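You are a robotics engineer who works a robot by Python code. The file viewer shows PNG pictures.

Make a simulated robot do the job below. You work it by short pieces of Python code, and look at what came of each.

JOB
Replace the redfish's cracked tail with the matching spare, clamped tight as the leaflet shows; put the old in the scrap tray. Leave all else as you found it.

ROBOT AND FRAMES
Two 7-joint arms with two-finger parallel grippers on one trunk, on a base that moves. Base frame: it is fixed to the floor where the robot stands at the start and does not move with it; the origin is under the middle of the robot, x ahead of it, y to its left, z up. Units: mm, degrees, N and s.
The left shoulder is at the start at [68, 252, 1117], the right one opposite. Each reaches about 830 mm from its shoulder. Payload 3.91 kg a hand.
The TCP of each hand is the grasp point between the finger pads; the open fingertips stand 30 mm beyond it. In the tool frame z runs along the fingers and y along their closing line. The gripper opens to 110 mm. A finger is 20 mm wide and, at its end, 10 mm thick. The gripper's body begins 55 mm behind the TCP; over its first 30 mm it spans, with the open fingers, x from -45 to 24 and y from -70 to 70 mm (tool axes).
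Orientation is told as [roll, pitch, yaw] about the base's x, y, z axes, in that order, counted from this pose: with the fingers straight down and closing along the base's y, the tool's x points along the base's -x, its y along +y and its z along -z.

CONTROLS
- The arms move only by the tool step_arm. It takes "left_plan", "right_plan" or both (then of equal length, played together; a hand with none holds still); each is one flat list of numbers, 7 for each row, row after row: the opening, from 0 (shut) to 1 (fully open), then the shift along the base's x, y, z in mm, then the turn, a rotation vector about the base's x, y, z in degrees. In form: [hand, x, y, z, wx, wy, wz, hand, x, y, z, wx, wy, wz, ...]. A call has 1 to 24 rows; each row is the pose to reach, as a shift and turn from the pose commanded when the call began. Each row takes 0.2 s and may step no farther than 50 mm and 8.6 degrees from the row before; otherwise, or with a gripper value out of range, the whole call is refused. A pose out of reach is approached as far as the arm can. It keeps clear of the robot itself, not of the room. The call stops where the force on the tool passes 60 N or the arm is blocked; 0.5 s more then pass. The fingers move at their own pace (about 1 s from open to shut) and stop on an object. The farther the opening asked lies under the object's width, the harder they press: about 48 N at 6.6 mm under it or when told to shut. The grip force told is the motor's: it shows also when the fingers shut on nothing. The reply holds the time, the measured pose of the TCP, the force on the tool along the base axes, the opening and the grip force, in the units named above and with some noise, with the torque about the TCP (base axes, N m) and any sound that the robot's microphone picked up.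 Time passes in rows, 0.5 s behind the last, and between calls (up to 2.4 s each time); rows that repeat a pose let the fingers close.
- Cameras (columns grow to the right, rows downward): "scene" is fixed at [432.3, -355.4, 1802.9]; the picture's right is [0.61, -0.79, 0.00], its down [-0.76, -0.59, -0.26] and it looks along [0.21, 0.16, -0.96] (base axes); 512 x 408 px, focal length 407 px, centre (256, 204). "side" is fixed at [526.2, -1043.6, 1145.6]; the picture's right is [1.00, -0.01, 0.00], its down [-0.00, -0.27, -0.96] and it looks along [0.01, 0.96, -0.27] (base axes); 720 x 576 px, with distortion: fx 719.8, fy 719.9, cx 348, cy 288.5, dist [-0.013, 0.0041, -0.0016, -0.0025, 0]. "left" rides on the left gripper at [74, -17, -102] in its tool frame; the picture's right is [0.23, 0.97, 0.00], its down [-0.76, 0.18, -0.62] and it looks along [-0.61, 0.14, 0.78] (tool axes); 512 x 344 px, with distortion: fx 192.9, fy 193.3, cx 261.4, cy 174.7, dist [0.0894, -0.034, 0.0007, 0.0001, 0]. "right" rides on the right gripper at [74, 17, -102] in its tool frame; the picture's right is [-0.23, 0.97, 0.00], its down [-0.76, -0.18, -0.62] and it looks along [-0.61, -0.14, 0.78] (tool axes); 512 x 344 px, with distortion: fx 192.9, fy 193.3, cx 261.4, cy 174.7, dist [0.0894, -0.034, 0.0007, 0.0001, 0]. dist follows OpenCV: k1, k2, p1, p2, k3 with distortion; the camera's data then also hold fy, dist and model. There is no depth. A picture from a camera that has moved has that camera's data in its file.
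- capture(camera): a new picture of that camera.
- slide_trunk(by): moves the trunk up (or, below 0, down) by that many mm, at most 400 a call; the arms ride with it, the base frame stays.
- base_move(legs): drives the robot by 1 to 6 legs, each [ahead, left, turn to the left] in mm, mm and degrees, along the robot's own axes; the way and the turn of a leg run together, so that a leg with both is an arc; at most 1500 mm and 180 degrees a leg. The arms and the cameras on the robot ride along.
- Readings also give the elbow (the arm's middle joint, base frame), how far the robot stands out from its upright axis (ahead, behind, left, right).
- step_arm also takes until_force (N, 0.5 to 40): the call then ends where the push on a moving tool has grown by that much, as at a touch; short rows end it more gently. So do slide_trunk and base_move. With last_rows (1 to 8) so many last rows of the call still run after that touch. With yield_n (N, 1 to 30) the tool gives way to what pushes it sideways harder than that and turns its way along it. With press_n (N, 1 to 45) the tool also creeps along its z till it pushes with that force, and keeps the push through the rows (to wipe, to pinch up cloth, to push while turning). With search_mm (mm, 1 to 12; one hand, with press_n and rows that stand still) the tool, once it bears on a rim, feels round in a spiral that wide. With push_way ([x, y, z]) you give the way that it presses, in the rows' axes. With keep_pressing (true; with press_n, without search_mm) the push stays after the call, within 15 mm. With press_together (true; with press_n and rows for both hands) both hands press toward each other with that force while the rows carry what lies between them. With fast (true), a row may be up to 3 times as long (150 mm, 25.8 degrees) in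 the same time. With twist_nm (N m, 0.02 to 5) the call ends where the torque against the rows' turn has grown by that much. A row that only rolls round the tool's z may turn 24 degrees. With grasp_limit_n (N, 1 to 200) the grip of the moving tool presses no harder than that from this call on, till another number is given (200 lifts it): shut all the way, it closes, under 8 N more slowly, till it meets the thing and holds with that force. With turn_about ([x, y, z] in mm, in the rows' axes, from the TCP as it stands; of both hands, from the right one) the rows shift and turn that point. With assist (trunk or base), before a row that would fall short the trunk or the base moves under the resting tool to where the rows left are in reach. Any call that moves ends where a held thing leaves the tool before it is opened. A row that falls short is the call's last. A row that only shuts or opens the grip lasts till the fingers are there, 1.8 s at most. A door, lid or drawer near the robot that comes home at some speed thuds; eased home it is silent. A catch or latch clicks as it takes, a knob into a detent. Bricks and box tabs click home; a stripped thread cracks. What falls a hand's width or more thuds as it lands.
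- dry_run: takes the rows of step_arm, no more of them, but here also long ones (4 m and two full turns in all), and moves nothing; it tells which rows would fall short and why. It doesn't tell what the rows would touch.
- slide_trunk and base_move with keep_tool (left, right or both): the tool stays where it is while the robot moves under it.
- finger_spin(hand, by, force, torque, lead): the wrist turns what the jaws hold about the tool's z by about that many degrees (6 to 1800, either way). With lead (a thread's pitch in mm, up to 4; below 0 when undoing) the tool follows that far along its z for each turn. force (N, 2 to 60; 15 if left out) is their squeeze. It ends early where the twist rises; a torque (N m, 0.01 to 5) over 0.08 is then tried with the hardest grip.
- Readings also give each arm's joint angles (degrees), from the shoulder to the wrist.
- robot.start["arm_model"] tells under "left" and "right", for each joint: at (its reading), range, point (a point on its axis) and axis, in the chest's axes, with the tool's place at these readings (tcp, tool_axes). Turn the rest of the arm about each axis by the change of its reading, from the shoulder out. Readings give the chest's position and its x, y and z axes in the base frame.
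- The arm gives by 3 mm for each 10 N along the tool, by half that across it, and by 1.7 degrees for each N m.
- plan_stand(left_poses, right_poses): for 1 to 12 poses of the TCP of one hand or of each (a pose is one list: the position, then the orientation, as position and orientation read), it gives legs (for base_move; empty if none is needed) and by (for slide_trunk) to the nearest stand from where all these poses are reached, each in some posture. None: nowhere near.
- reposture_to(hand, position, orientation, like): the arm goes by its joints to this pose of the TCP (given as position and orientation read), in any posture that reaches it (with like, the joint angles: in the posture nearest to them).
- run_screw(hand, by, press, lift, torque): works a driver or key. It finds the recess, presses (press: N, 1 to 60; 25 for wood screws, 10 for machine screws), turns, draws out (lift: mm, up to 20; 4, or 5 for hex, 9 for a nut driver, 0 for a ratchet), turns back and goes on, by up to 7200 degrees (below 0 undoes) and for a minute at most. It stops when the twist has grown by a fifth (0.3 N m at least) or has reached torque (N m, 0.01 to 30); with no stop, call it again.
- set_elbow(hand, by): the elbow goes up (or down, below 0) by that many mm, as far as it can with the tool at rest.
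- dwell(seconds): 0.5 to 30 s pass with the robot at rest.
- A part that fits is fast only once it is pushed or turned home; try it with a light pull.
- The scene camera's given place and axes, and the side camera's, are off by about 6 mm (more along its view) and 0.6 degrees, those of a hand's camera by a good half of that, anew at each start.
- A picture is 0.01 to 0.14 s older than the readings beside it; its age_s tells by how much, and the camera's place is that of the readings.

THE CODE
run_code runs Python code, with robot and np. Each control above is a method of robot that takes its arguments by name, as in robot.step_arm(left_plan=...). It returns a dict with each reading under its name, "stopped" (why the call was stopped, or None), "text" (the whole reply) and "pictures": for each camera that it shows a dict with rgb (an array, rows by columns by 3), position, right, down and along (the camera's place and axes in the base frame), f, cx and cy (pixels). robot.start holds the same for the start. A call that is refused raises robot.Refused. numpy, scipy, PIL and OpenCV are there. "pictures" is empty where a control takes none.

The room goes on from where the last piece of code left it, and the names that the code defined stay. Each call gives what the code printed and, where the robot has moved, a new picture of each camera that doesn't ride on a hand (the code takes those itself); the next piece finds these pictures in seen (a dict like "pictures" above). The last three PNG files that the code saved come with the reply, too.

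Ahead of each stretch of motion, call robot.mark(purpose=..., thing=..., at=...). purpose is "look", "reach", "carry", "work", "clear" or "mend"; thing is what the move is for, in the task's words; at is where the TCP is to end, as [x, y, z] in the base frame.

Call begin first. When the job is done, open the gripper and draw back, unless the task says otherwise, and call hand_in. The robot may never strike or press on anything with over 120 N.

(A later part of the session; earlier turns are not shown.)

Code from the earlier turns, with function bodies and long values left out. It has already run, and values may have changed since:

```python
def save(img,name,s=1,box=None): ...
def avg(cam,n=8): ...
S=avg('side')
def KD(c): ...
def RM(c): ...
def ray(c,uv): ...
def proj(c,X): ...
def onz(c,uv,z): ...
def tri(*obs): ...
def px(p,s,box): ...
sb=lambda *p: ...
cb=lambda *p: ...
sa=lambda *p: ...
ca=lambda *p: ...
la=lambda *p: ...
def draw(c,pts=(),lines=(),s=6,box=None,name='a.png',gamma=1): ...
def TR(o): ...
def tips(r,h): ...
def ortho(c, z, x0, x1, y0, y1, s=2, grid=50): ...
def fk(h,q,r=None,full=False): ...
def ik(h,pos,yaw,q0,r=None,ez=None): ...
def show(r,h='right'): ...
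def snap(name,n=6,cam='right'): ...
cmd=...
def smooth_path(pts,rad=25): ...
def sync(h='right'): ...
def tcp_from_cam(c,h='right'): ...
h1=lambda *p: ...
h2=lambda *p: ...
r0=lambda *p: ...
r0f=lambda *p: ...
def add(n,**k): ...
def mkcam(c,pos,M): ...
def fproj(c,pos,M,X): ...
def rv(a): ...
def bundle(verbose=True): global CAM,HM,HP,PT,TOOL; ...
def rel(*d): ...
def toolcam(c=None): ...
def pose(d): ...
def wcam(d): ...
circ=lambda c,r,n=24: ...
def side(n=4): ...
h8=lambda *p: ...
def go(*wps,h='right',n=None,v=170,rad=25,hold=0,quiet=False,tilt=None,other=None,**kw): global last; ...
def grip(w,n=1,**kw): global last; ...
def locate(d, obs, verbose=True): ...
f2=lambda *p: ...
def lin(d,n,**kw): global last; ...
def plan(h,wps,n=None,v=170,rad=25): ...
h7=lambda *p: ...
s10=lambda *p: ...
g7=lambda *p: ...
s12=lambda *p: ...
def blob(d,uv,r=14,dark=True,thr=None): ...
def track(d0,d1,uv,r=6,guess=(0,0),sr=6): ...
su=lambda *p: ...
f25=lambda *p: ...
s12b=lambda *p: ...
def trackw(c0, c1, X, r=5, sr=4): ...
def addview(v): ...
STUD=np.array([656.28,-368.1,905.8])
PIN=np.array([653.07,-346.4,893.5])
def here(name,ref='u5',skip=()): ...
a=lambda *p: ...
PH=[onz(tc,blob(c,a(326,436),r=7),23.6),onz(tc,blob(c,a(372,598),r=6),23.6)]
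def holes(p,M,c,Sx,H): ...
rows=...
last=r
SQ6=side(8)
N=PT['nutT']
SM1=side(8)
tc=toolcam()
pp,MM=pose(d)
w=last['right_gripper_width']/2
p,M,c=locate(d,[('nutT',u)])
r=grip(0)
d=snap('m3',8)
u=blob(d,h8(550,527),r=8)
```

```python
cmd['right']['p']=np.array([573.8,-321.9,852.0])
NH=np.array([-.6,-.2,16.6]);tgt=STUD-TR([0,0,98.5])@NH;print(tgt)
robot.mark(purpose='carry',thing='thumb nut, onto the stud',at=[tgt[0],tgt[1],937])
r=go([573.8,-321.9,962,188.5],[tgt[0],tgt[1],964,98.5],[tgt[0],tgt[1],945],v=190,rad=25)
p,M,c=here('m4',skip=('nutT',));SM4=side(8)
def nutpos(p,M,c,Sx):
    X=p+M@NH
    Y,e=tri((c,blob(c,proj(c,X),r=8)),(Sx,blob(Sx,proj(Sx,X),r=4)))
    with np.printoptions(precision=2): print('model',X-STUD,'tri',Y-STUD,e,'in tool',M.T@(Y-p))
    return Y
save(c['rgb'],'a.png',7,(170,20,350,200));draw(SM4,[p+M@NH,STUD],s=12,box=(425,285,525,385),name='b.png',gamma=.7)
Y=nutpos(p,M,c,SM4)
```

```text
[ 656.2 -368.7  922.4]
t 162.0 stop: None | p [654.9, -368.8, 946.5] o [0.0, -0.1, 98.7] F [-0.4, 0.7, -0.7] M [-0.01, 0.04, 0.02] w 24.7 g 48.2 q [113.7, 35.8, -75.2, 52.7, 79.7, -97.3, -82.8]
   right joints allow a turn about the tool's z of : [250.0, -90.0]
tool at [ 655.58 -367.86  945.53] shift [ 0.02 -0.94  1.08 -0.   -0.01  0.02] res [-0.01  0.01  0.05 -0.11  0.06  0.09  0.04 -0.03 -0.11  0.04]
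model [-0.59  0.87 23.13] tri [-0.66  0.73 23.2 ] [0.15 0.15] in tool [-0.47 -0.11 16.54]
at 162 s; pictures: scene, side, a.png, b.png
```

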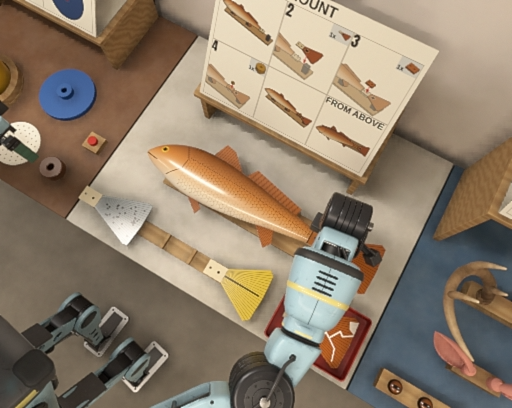

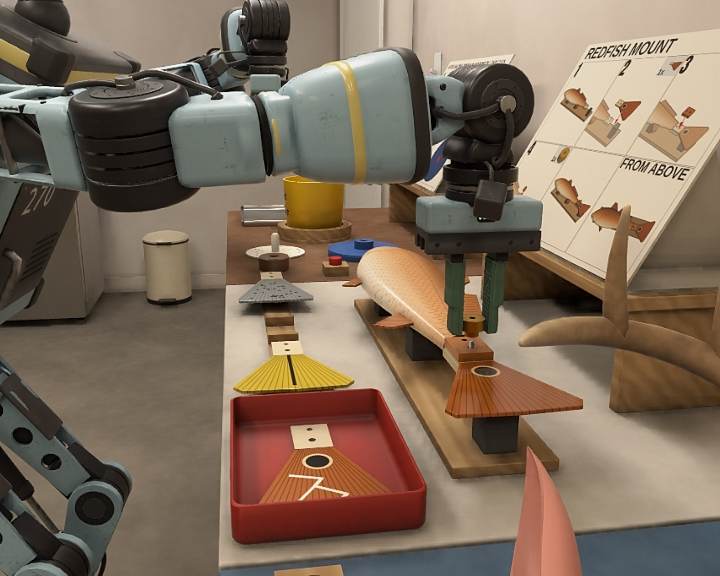

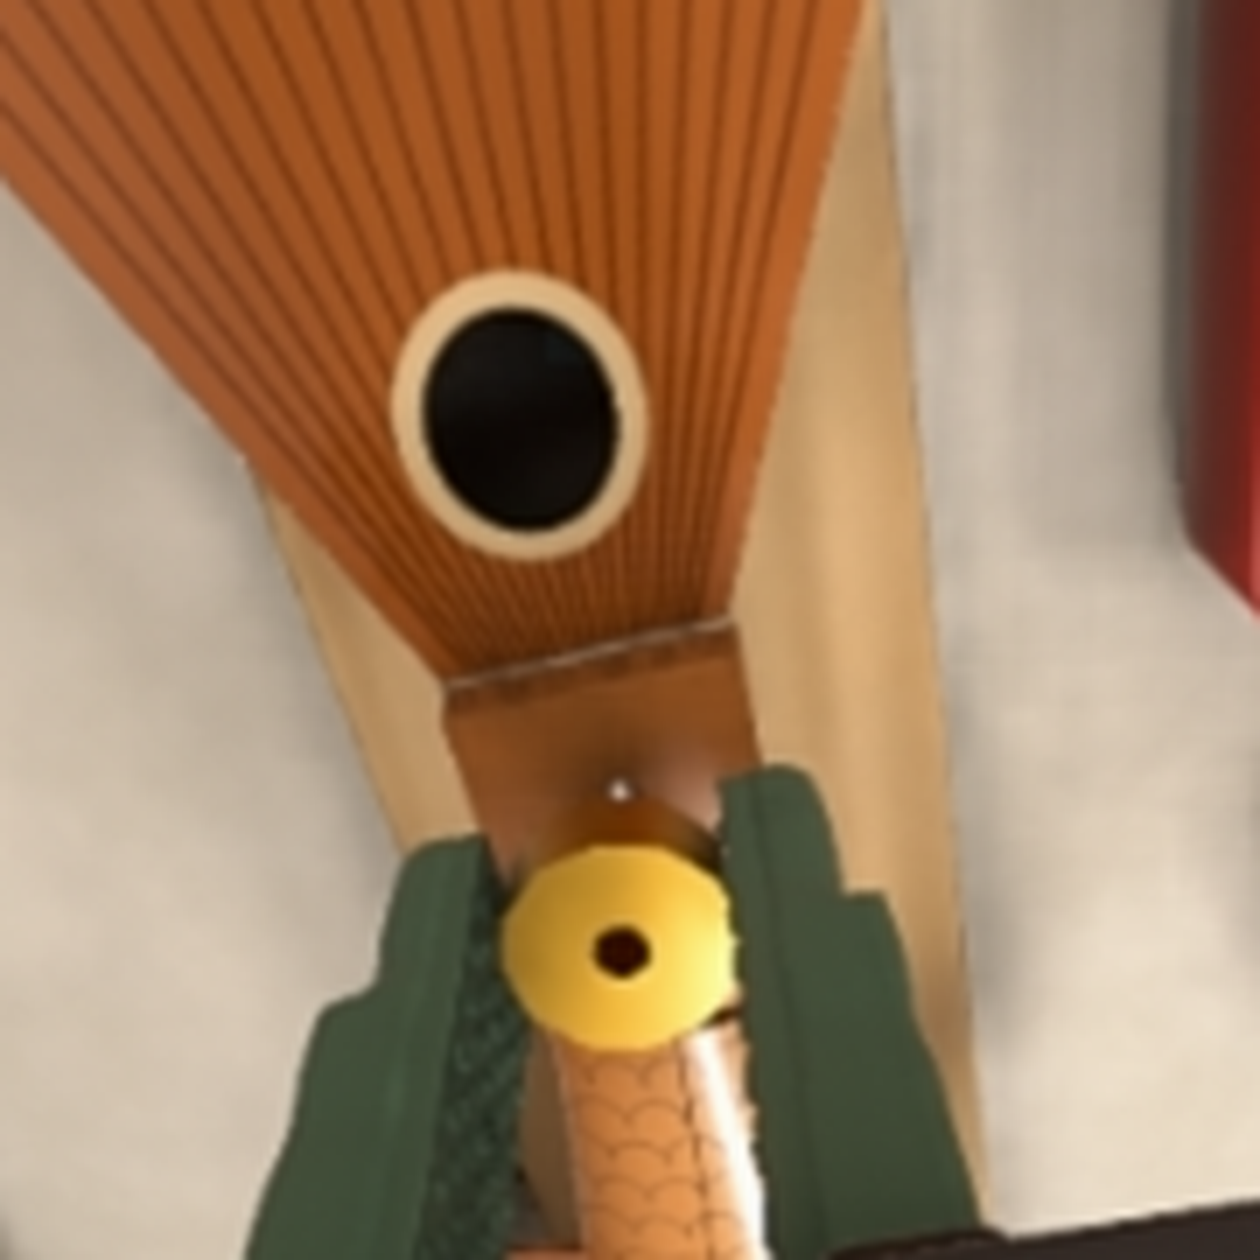

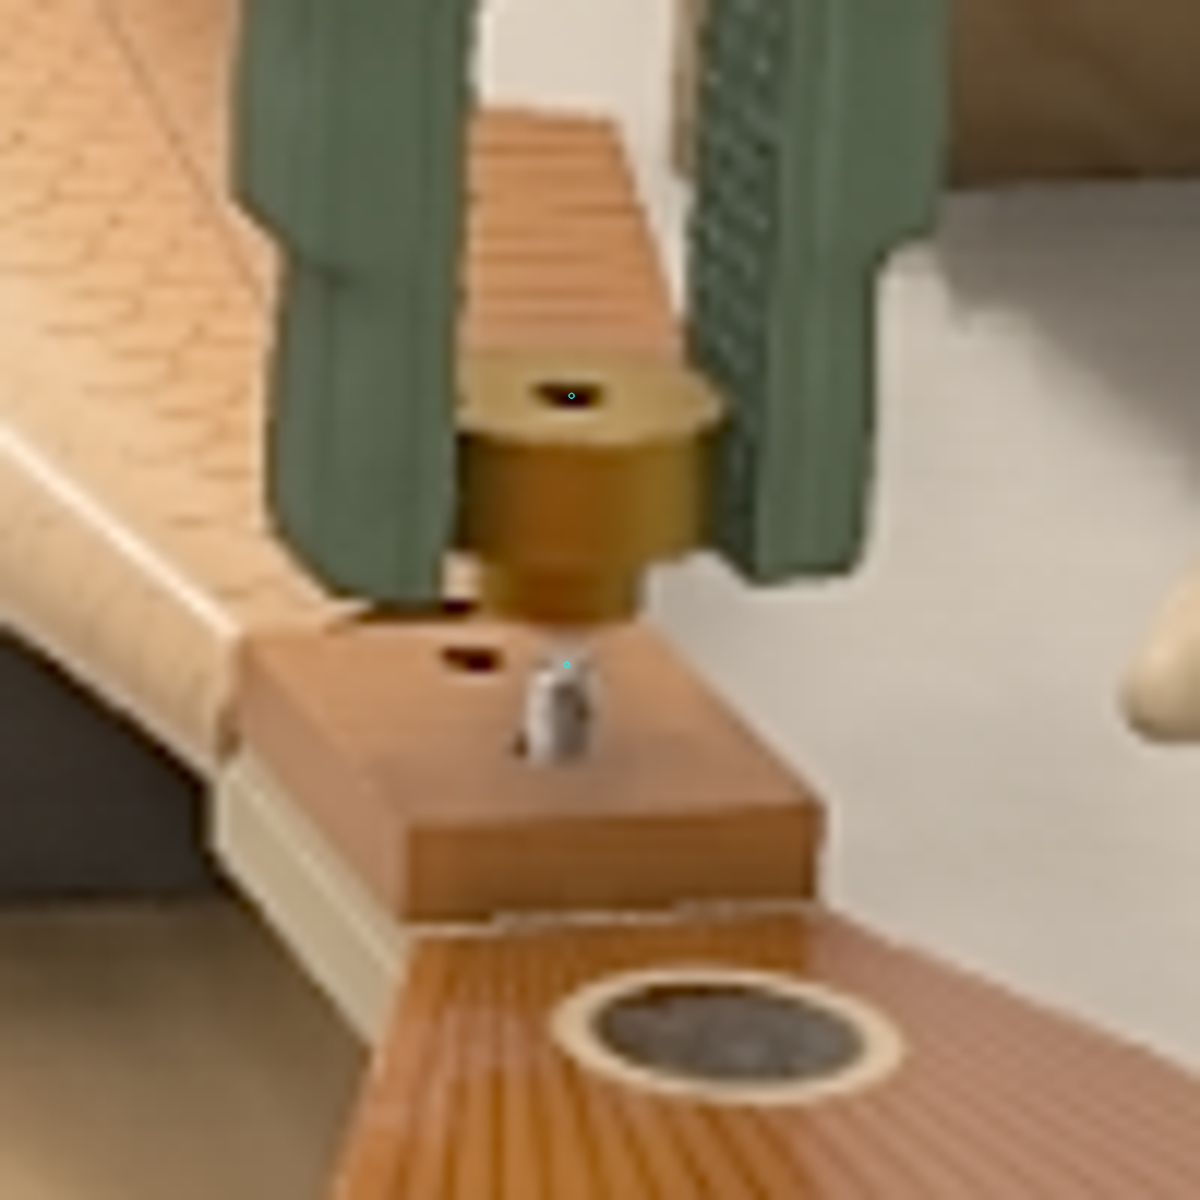

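```python
NH=np.array([-.5,-.15,16.55]);cmd['right']['p']=p.copy()
r=go(rel(.6,-.8,-3),n=2)
p,M,c=here('m5',skip=('nutT',));Sx=side(8);Y=nutpos(p,M,c,Sx)
e=(Y+p+M@NH)/2-STUD
if np.linalg.norm(e[:2])<.55:
    r=lin((0,0,-10),6,until_force=4)
    p,M,c=here('m6',skip=('nutT',));Sx=side(8);Y=nutpos(p,M,c,Sx);print(Y)
draw(Sx,[p+M@NH,STUD],s=12,box=(425,285,525,385),name='b.png',gamma=.7)
```

```text
t 162.7 stop: None | p [656.1, -370.3, 944.5] o [0.1, -0.1, 98.7] F [-0.4, 0.1, 1.0] M [-0.01, -0.01, -0.02] w 24.7 g 47.9 q [113.6, 35.7, -75.2, 52.3, 79.6, -97.2, -83.1]
   right joints allow a turn about the tool's z of : [260.0, -90.0]
tool at [ 656.09 -368.57  943.82] shift [-0.8  -0.84  0.13 -0.02 -0.02  0.08] res [-0.07  0.02  0.13 -0.17  0.07 -0.04 -0.08 -0.19  0.04  0.23]
model [-0.1   0.08 21.48] tri [-0.02  0.07 21.4 ] [0.03 0.03] in tool [-0.49 -0.23 16.62]
t 164.4 stop: stopped in row 6 (right hand): the force on the tool changed by as much as was asked; the commanded pose now lies on the row's line, as far along as the tool got | p [656.3, -370.0, 939.2] o [0.1, -0.1, 98.7] F [1.1, 0.6, 0.6] M [-0.02, -0.01, 0.0] w 24.7 g 48.1 q [113.4, 35.9, -76.9, 52.2, 80.7, -95.7, -83.1]
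   right joints allow a turn about the tool's z of : [260.0, -90.0]
   stopped in row 6 (right hand) : the force on the tool changed by as much as was asked; the commanded pose now lies on the row's line, as far along as the tool got
tool at [ 656.14 -368.89  937.3 ] shift [-0.3  -1.    0.53 -0.01 -0.04  0.07] res [ 0.11 -0.08  0.01 -0.26 -0.22  0.25  0.03  0.01  0.06  0.02]
model [-0.07 -0.27 14.95] tri [-0.05 -0.15 14.67] [0.08 0.08] in tool [-0.61 -0.18 16.83]
[ 656.2 -368.3  920.5]
at 164 s; pictures: scene, side, b.png
```

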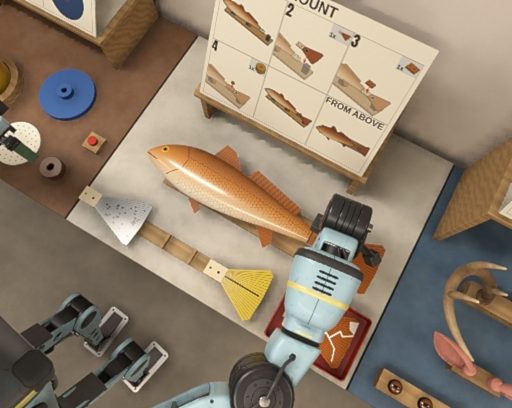

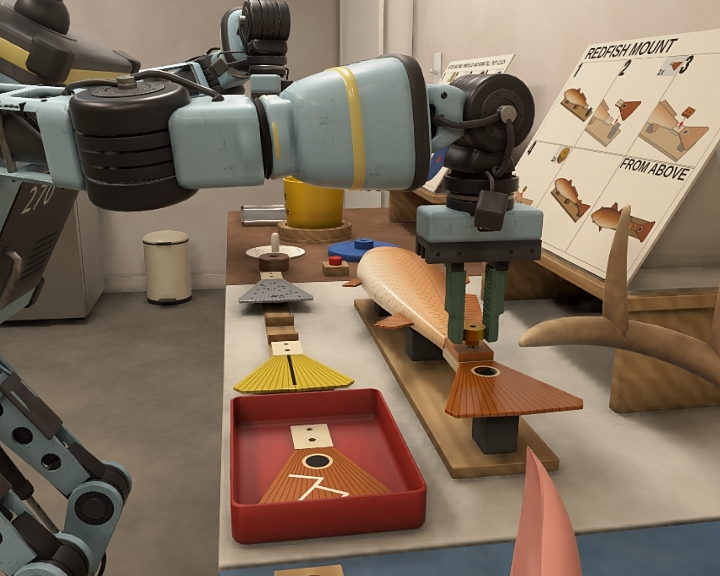

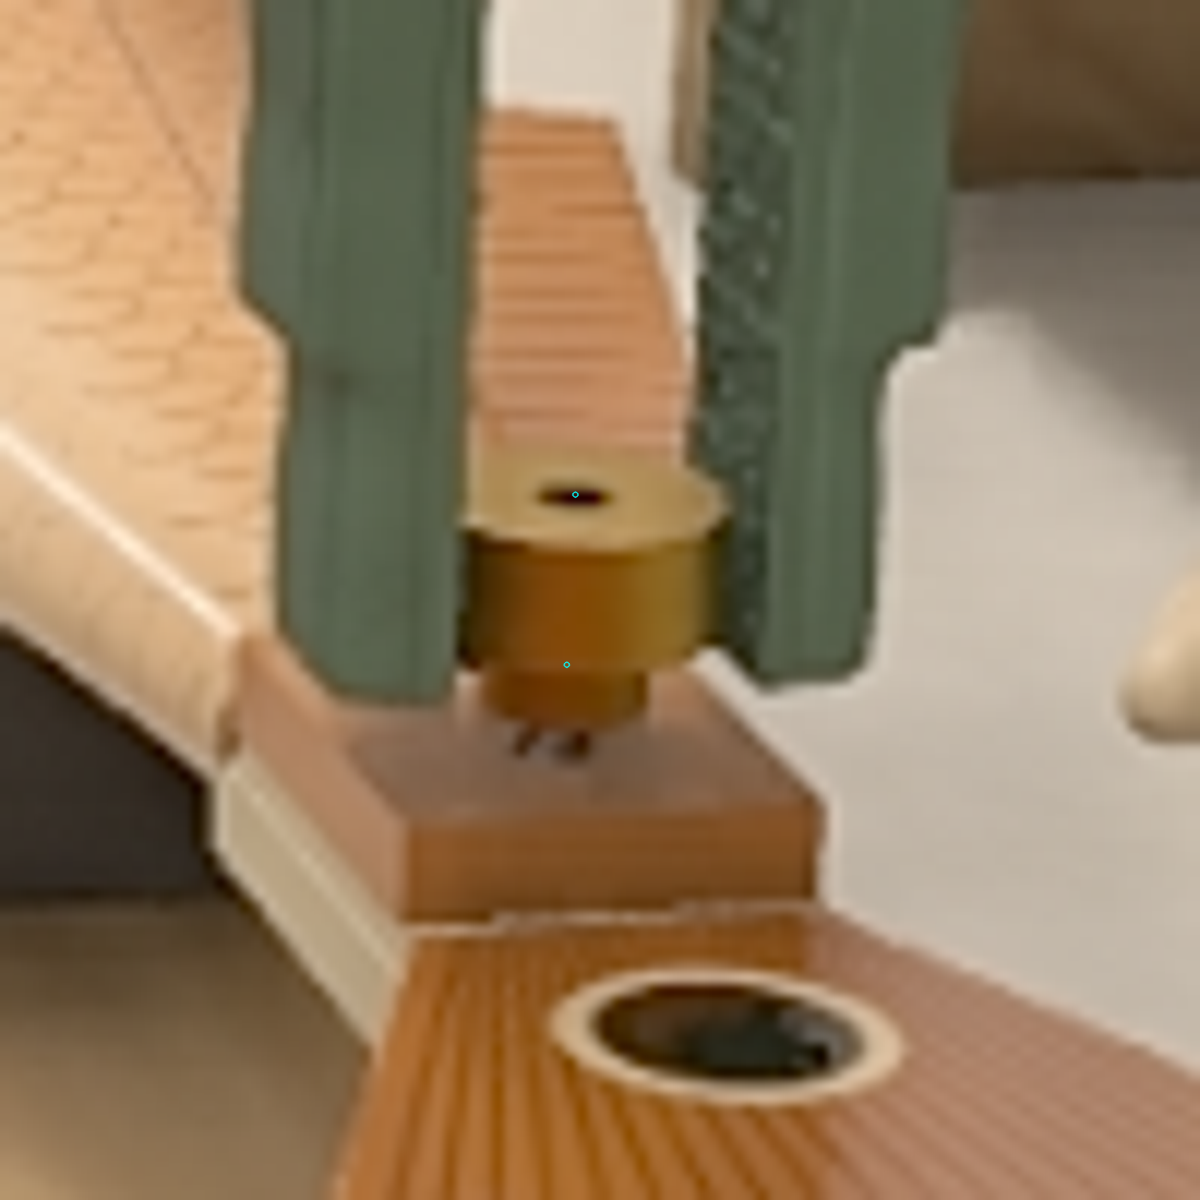

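```python
robot.mark(purpose='work',thing='thumb nut: screw down tight',at=[656.3,-368.2,933])
r=robot.finger_spin(hand='right',by=1080,force=25,lead=0.8);last=r;show(r);print(r['right_elbow'])
d=snap('m7'); print(pose(d)[0])
draw(toolcam(d),[(0,0,16.5)],[circ((0,0,16.5),12.9)],s=8,box=(190,90,340,210),name='a.png')
Sx=side(8);draw(Sx,[PT['nut']],[circ(PT['nut'],12.9)],s=12,box=(425,285,525,385),name='b.png',gamma=.7)
```

```text
t 224.6 stop: None | p [658.3, -370.1, 934.9] o [-0.1, -0.5, -172.8] F [0.8, -0.7, 0.7] M [0.0, 0.04, 0.0] w 39.2 g 0.0 q [95.0, 20.0, -17.5, 50.6, 26.4, -114.9, 172.9]
   left_mean force : [-0.37, -0.26, -0.39]
   right_mean force : [-0.64, 0.9, 0.01]
   fingers rolled : 1001.0
   strokes : 13
[370.7, -358.7, 1020.9]
[ 658.7 -368.9  933.9]
at 225 s; pictures: scene, side, a.png, b.png
```

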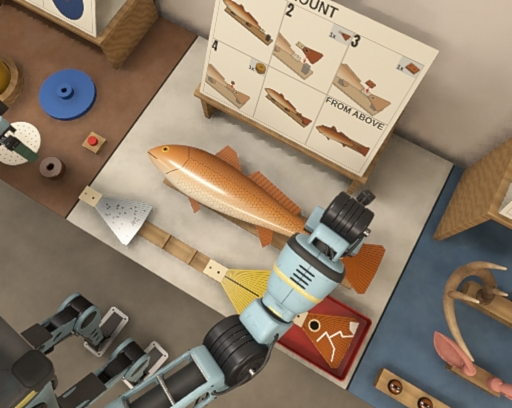

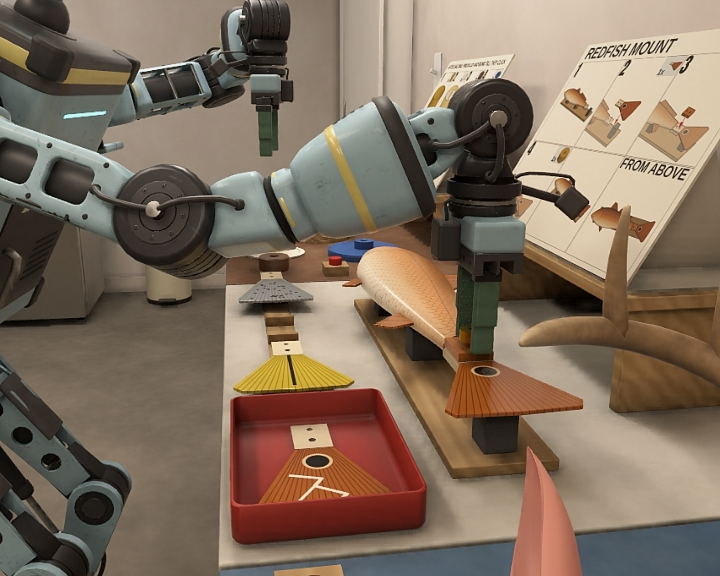

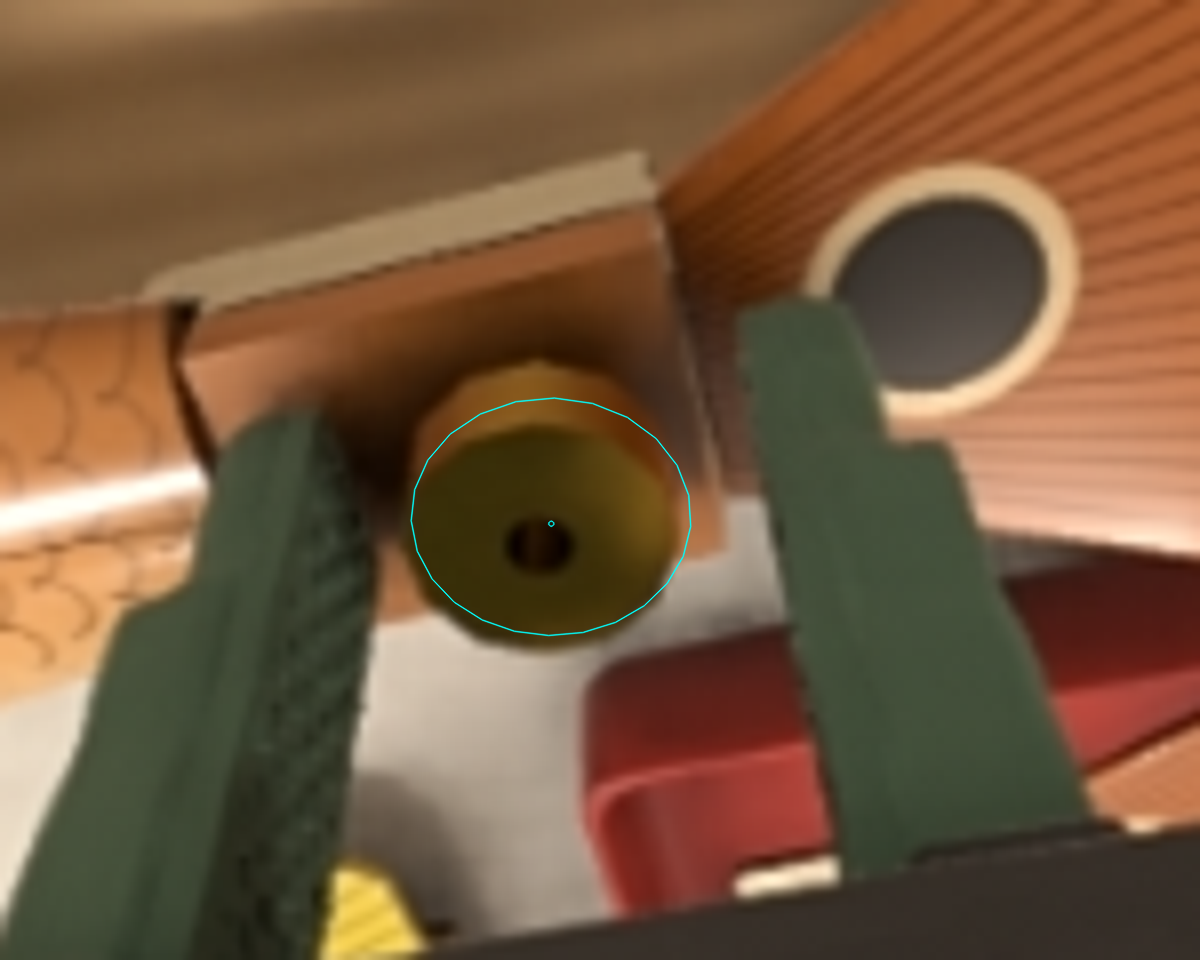

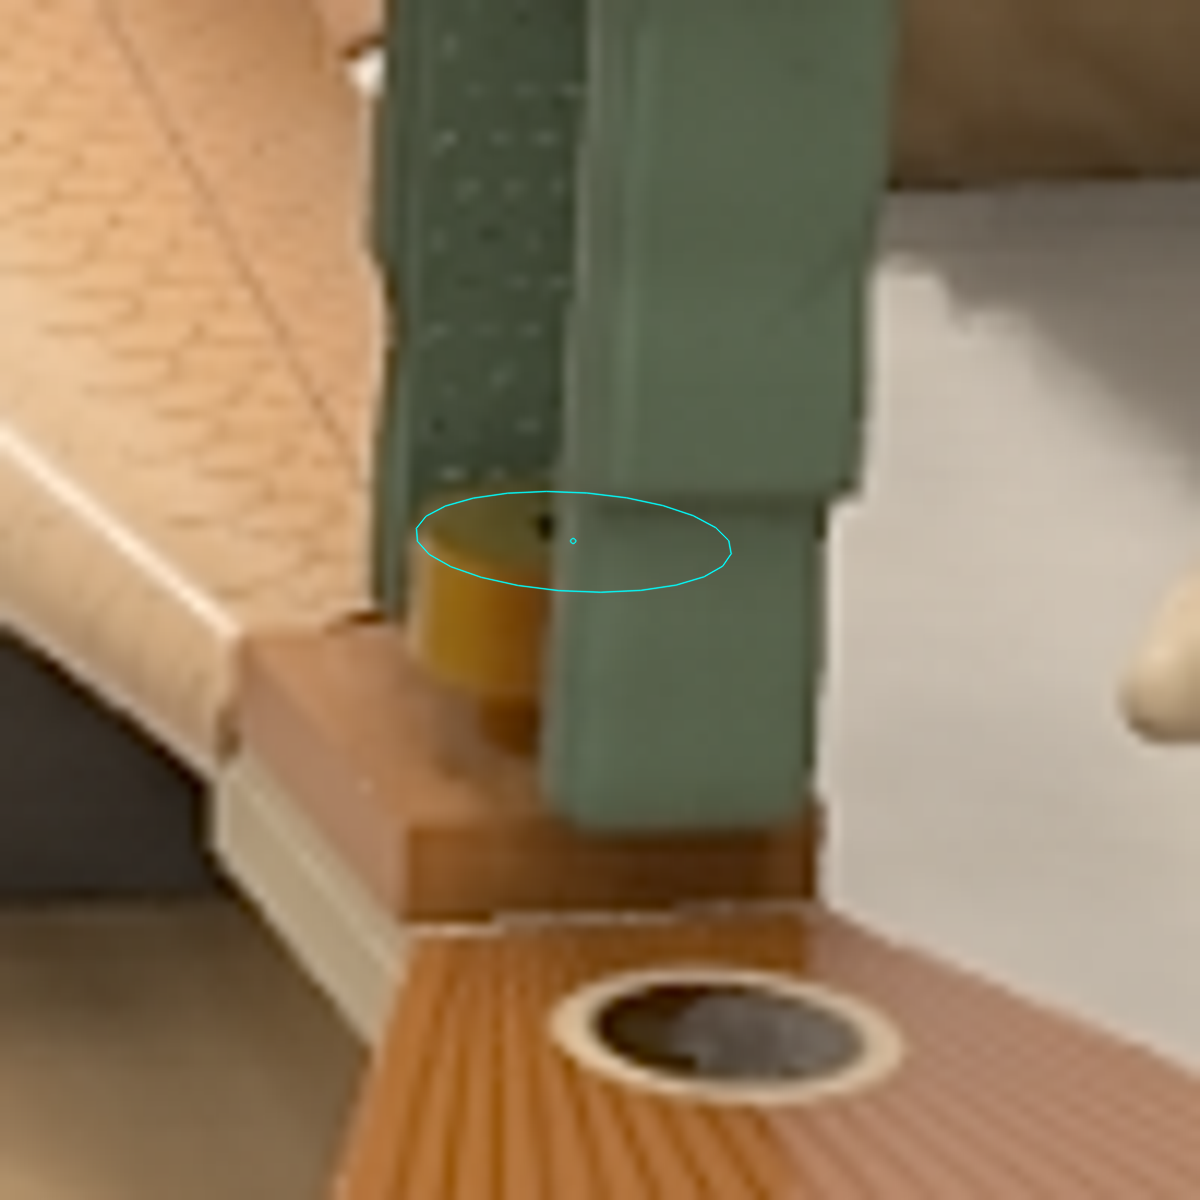

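```python
w=39.2/110;sh=[-2.0,.9,0]
ang=[0,10,30,53,76,99,122,145,168,191,214,237,259,271.3]
rows=[]
for a_ in ang: rows+=[w,*sh,0,0,a_]
print(robot.dry_run(right_plan=rows)['text'])
r=robot.step_arm(right_plan=rows);last=r;show(r);print(r['right_elbow'])
p,M,c=here('m8',skip=('nutT',));Sx=side(8)
draw(Sx,[PT['nut']],[circ(PT['nut'],12.9)],s=12,box=(425,285,525,385),name='b.png',gamma=.7)
draw(toolcam(c),[(0,0,16.5)],[circ((0,0,16.5),12.9)],s=8,box=(190,90,340,210),name='a.png')
def nutnow(p,M,c,Sx,dz=1.3):
    X=PT['nut']+[0,0,dz]
    Y,e=tri((c,blob(c,proj(c,X),r=8)),(Sx,blob(Sx,proj(Sx,X),r=4)))
    with np.printoptions(precision=2): print('nut - start',Y-PT['nut'],e,'in tool',M.T@(Y-p),'side px',blob(Sx,proj(Sx,X),r=4),'start px',blob(S,proj(Sx,PT['nut']),r=4))
    return Y
Y=nutnow(p,M,c,Sx)
```

```text
right hand would fall short: row 1 (row 1: joint 6, 7 at its end (1 is at the shoulder); short by 3.0 mm and 0.0 degrees; another posture of the arm reaches the last pose; with assist the robot looks for a place from which the rows are in reach)
t 224.8 stop: None | p [658.3, -370.1, 934.9] o [-0.1, -0.5, -172.8] F [-0.1, -1.0, -0.7] M [0.01, -0.01, -0.01] w 39.2 g 0.1 q [95.0, 20.0, -17.5, 50.6, 26.4, -114.9, 172.9]
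   right hand out of reach, approached as far as the arm can : row 1 (row 1: joint 6, 7 at its end (1 is at the shoulder); short by 4.0 mm and 0.0 degrees)
   right joints allow a turn about the tool's z of : [0.0, -360.0]
[370.7, -358.7, 1020.9]
tool at [ 658.76 -368.85  933.86] shift [0. 0. 0. 0. 0. 0.] res []
Traceback (most recent call last):
  File "code56", line 16, in <module>
    Y=nutnow(p,M,c,Sx)
  File "code56", line 13, in nutnow
    Y,e=tri((c,blob(c,proj(c,X),r=8)),(Sx,blob(Sx,proj(Sx,X),r=4)))
                                          ~~~~^^^^^^^^^^^^^^^^^^^
  File "code32", line 11, in blob
    assert l>0
           ^^^
AssertionError
at 225 s; pictures: scene, side, b.png, a.png
```

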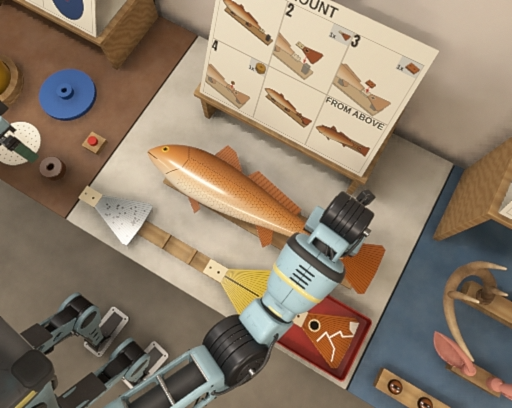

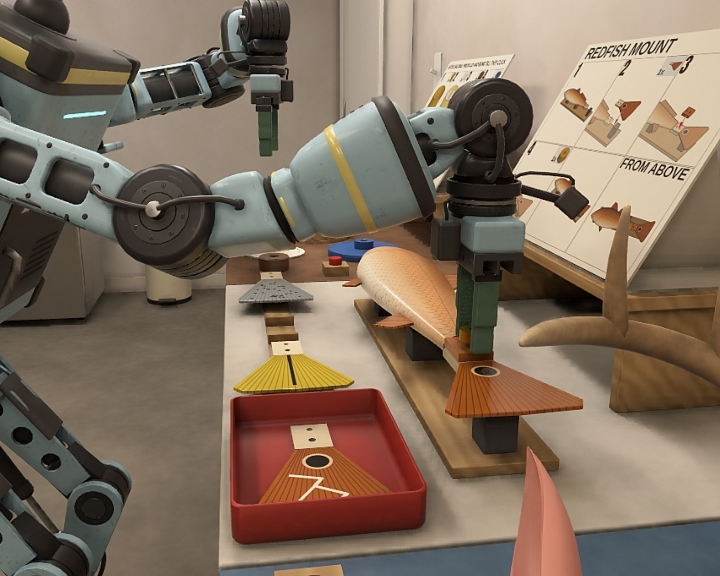

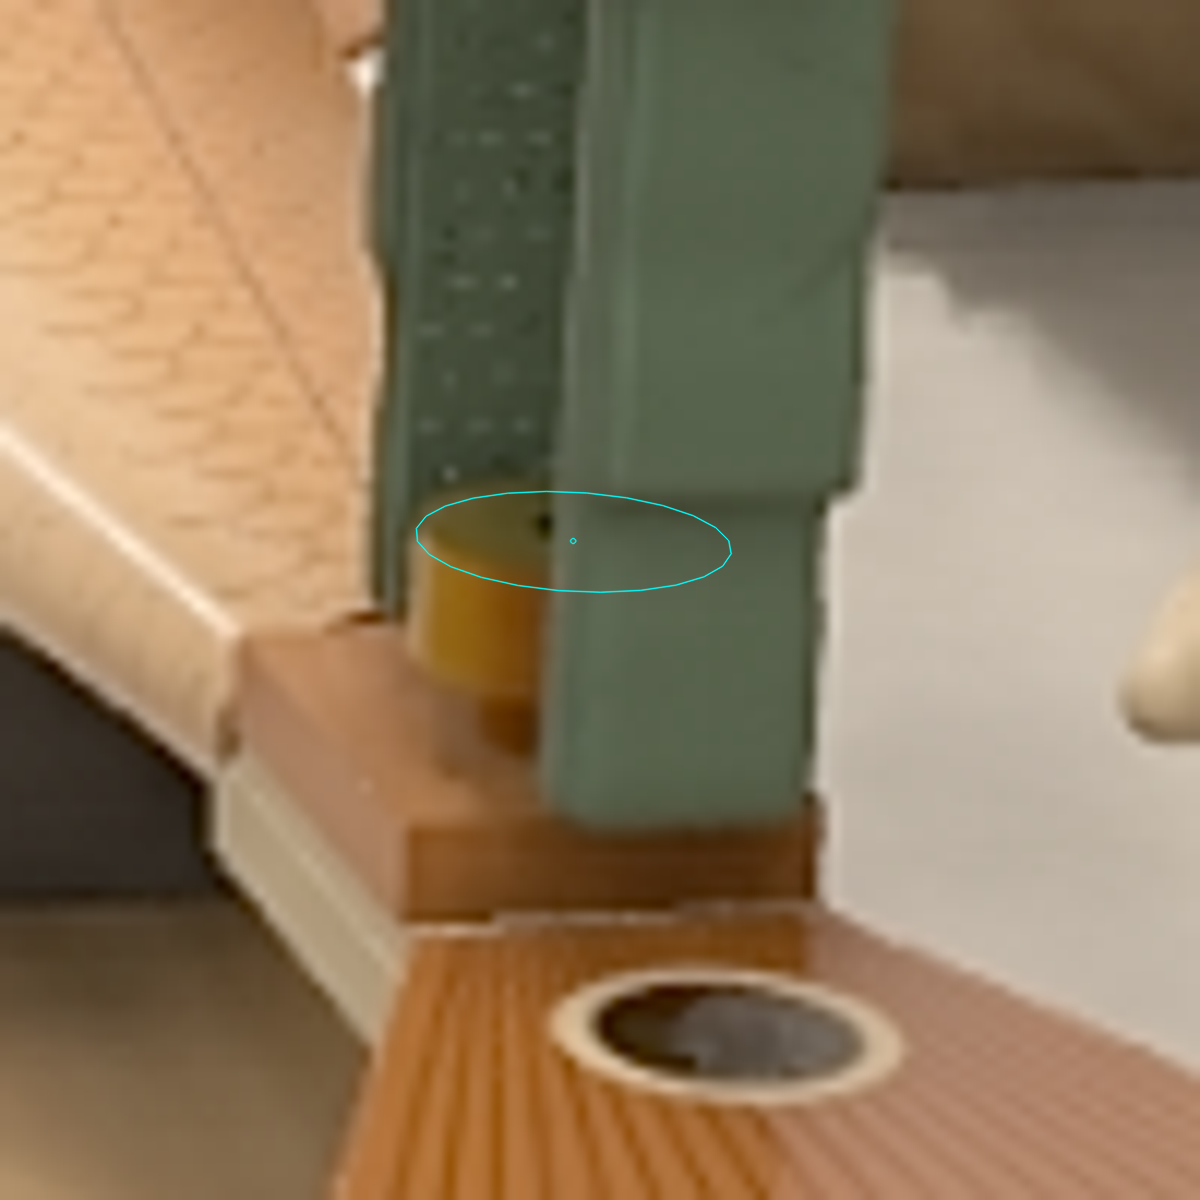

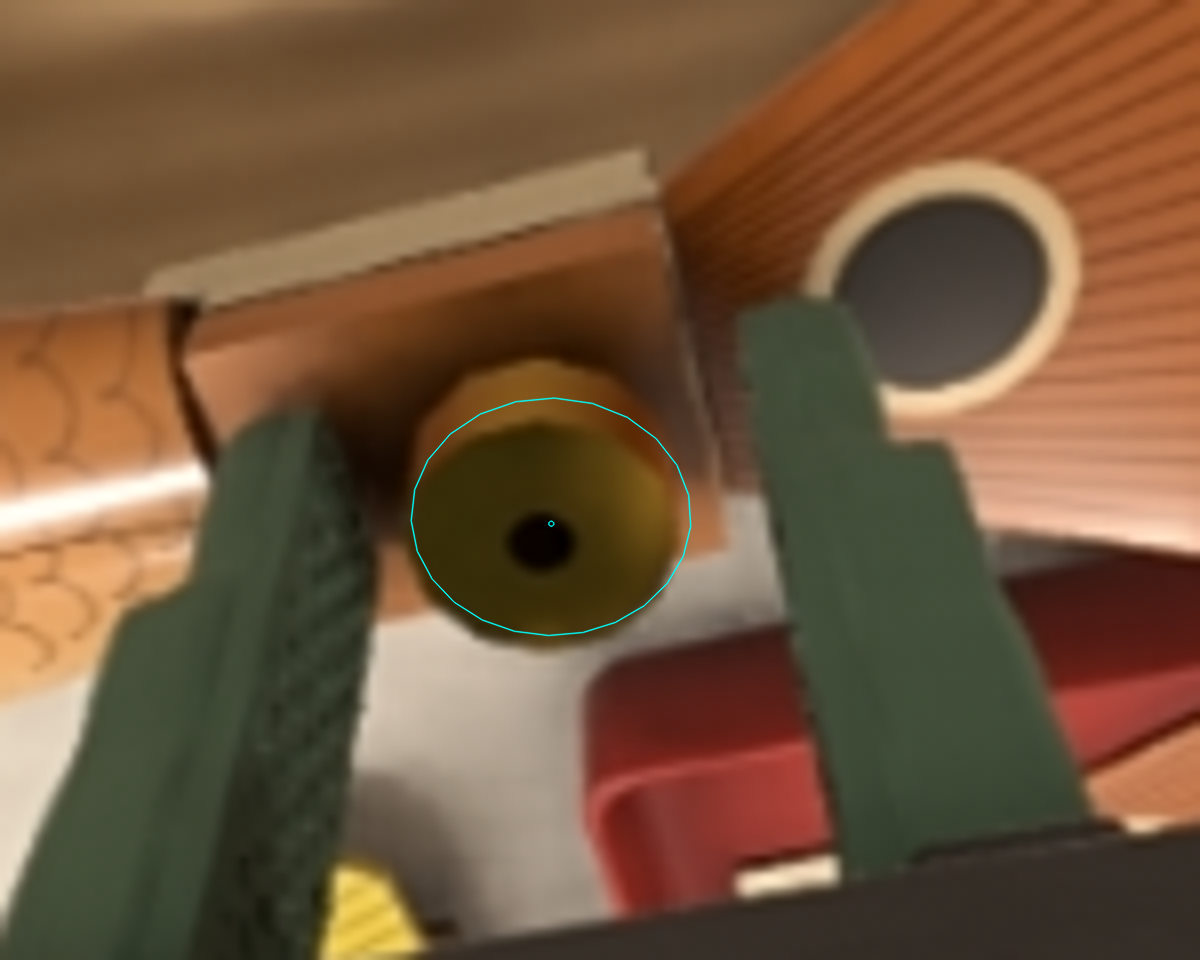

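```python
ang=[12,32,55,78,101,124,147,170,193,216,239,259,271.3]
rows=[]
for a_ in ang: rows+=[w,0,0,0,0,0,a_]
t=robot.dry_run(right_plan=rows)['text'];print(t)
if t.startswith('every'):
    r=robot.step_arm(right_plan=rows);last=r;show(r);print(r['right_elbow'])
    p,M,c=here('m8',skip=('nutT',));Sx=side(8)
    draw(Sx,[PT['nut']],[circ(PT['nut'],12.9)],s=12,box=(425,285,525,385),name='b.png',gamma=.7)
    draw(toolcam(c),[(0,0,16.5)],[circ((0,0,16.5),12.9)],s=8,box=(190,90,340,210),name='a.png')
    Y=nutnow(p,M,c,Sx)
```

```text
every row is in reach
t 227.9 stop: None | p [658.3, -369.7, 934.9] o [-0.2, -0.4, 98.6] F [0.5, -0.3, 0.2] M [0.01, 0.02, 0.02] w 39.2 g 0.0 q [103.0, 31.5, -50.8, 51.7, 60.1, -104.7, -86.9]
   right joints allow a turn about the tool's z of : [270.0, -80.0]
[357.9, -407.9, 1061.0]
tool at [ 658.02 -368.81  933.09] shift [-0.68  0.75 -0.7   0.01  0.07 -0.12] res [ 0.07  0.19 -0.15  0.32 -0.15 -0.29  0.17  0.07  0.09 -0.2 ]
nut - start [ 0.26 -0.05  1.06] [0.27 0.27] in tool [-0.77  1.41 15.39] side px [472.31 328.53] start px [472.08 329.68]
at 228 s; pictures: scene, side, b.png, a.png
```

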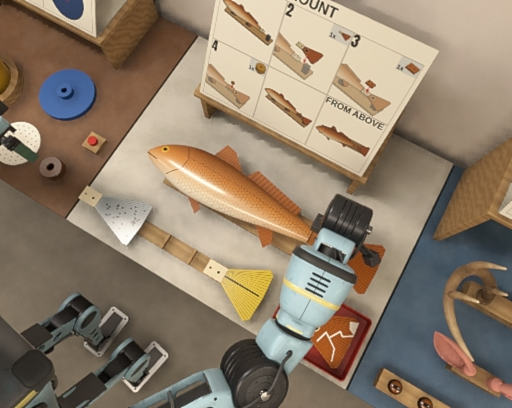

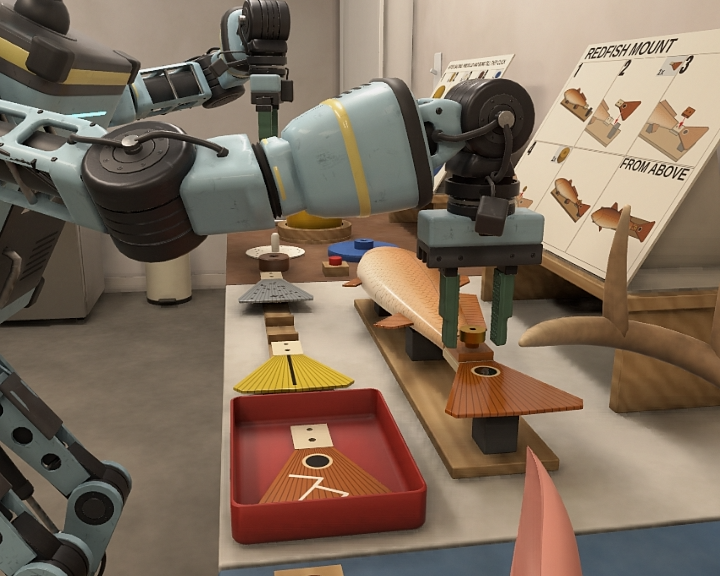

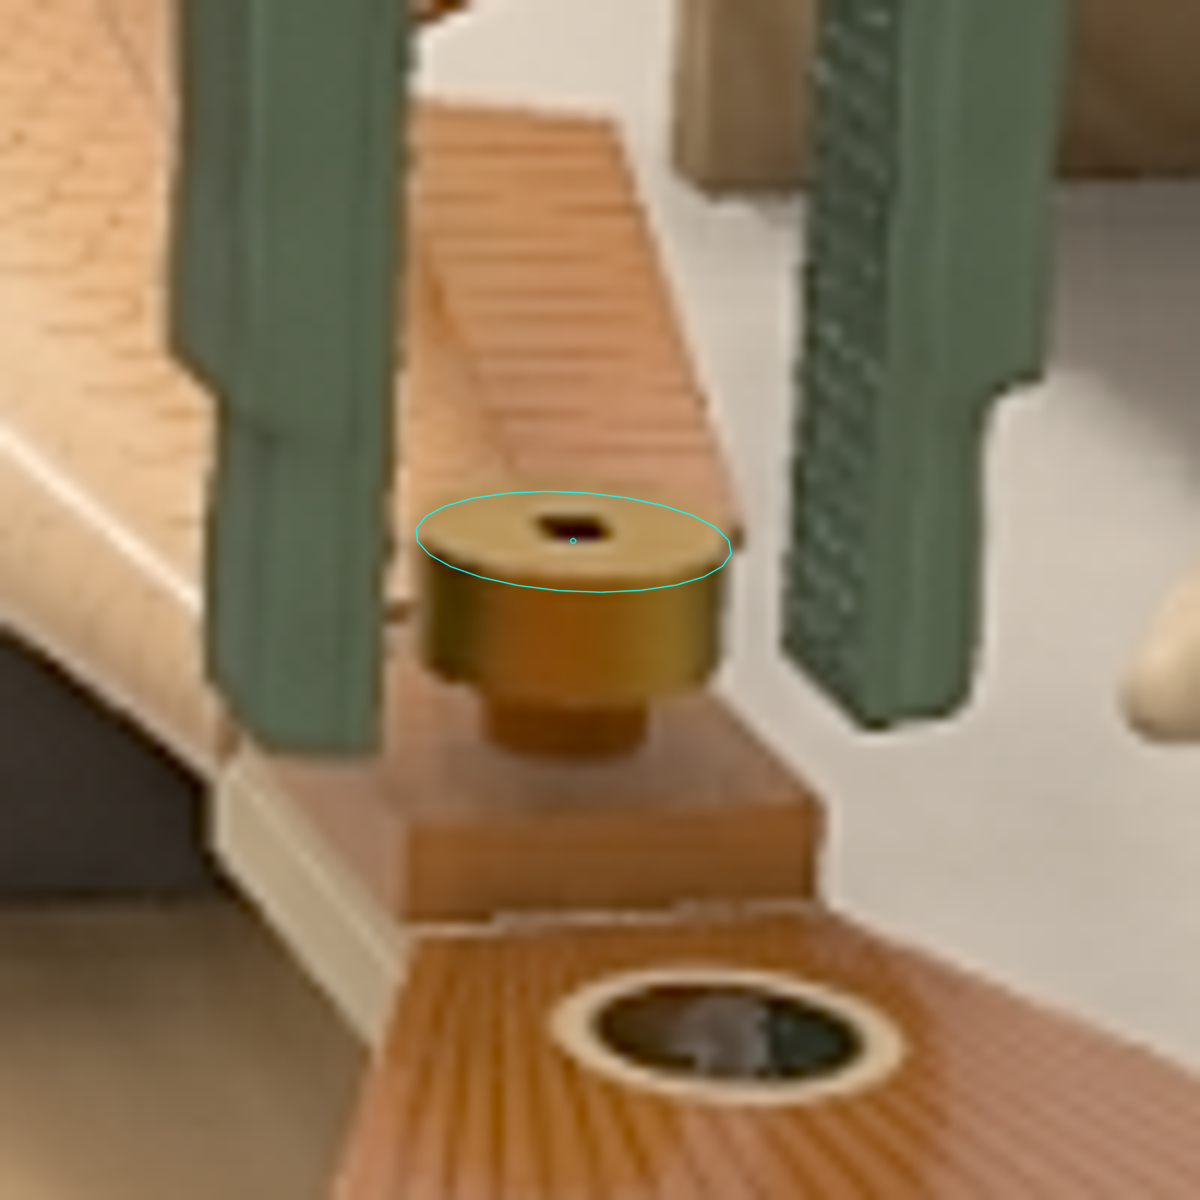

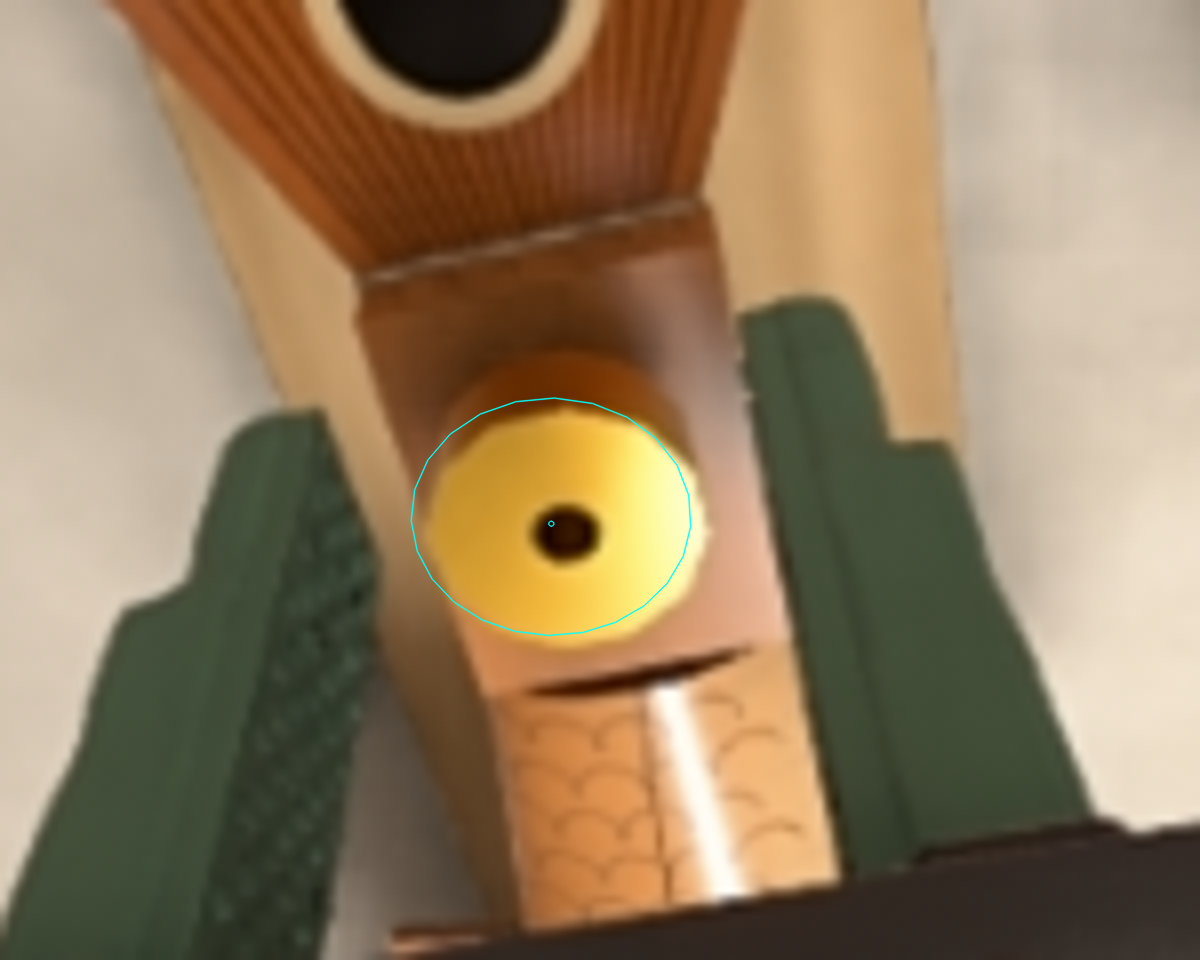

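```python
r=robot.step_arm(right_plan=[33/110,-1.5,.6,.4,-.42,.14,0]+[0,-1.5,.6,.4,-.42,.14,0]);last=r;show(r)
ang=[8,24,44,64,84,104,124,144,164,184,202,216,226,230]
rows=[]
for a_ in ang: rows+=[0,0,0,0,0,0,-a_]
t=robot.dry_run(right_plan=rows)['text'];print(t)
assert t.startswith('every')
r=robot.step_arm(right_plan=rows,twist_nm=0.15);last=r;show(r)
if not r['stopped']:
    w=37/110
    rows=[w,0,0,0,0,0,0]
    for a_ in [12,32,55,78,101,124,147,170,193,215,230]: rows+=[w,0,0,0,0,0,a_]
    r=robot.step_arm(right_plan=rows);last=r;show(r)
    p,M,c=here('m9',skip=('nutT',));Sx=side(8)
    draw(Sx,[PT['nut']],[circ(PT['nut'],12.9)],s=12,box=(425,285,525,385),name='b.png',gamma=.7)
    draw(toolcam(c),[(0,0,16.5)],[circ((0,0,16.5),12.9)],s=8,box=(190,90,340,210),name='a.png')
    Y=nutnow(p,M,c,Sx,.5)
```

```text
t 229.0 stop: None | p [656.4, -369.5, 935.4] o [0.4, -0.2, 98.6] F [0.5, -0.5, 0.2] M [-0.01, 0.08, -0.03] w 24.1 g 48.2 q [103.0, 31.5, -50.9, 51.8, 60.0, -105.1, -86.7]
   right joints allow a turn about the tool's z of : [270.0, -80.0]
every row is in reach
t 232.2 stop: None | p [656.3, -370.0, 933.2] o [0.3, 0.1, -131.7] F [-0.3, 2.4, -0.1] M [0.0, -0.01, -0.01] w 24.1 g 47.8 q [94.7, 22.5, -22.4, 53.0, 32.4, -113.9, 134.9]
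   right joints allow a turn about the tool's z of : [40.0, -320.0]
t 235.3 stop: None | p [656.9, -370.2, 934.7] o [0.4, -0.1, 98.2] F [-0.9, 0.0, -0.3] M [-0.04, -0.01, 0.0] w 36.9 g 0.1 q [103.8, 32.0, -52.8, 51.8, 61.6, -104.6, -86.2]
   right joints allow a turn about the tool's z of : [270.0, -80.0]
tool at [ 656.09 -370.32  932.69] shift [-0.72 -1.21  0.74 -0.02 -0.   -0.01] res [ 0.12 -0.02 -0.01 -0.02 -0.25 -0.09  0.11  0.03  0.06  0.01]
nut - start [0.06 0.04 0.33] [0.04 0.04] in tool [-2.17 -0.64 15.73] side px [472.29 329.25] start px [472.08 329.68]
at 235 s; pictures: scene, side, b.png, a.png
```

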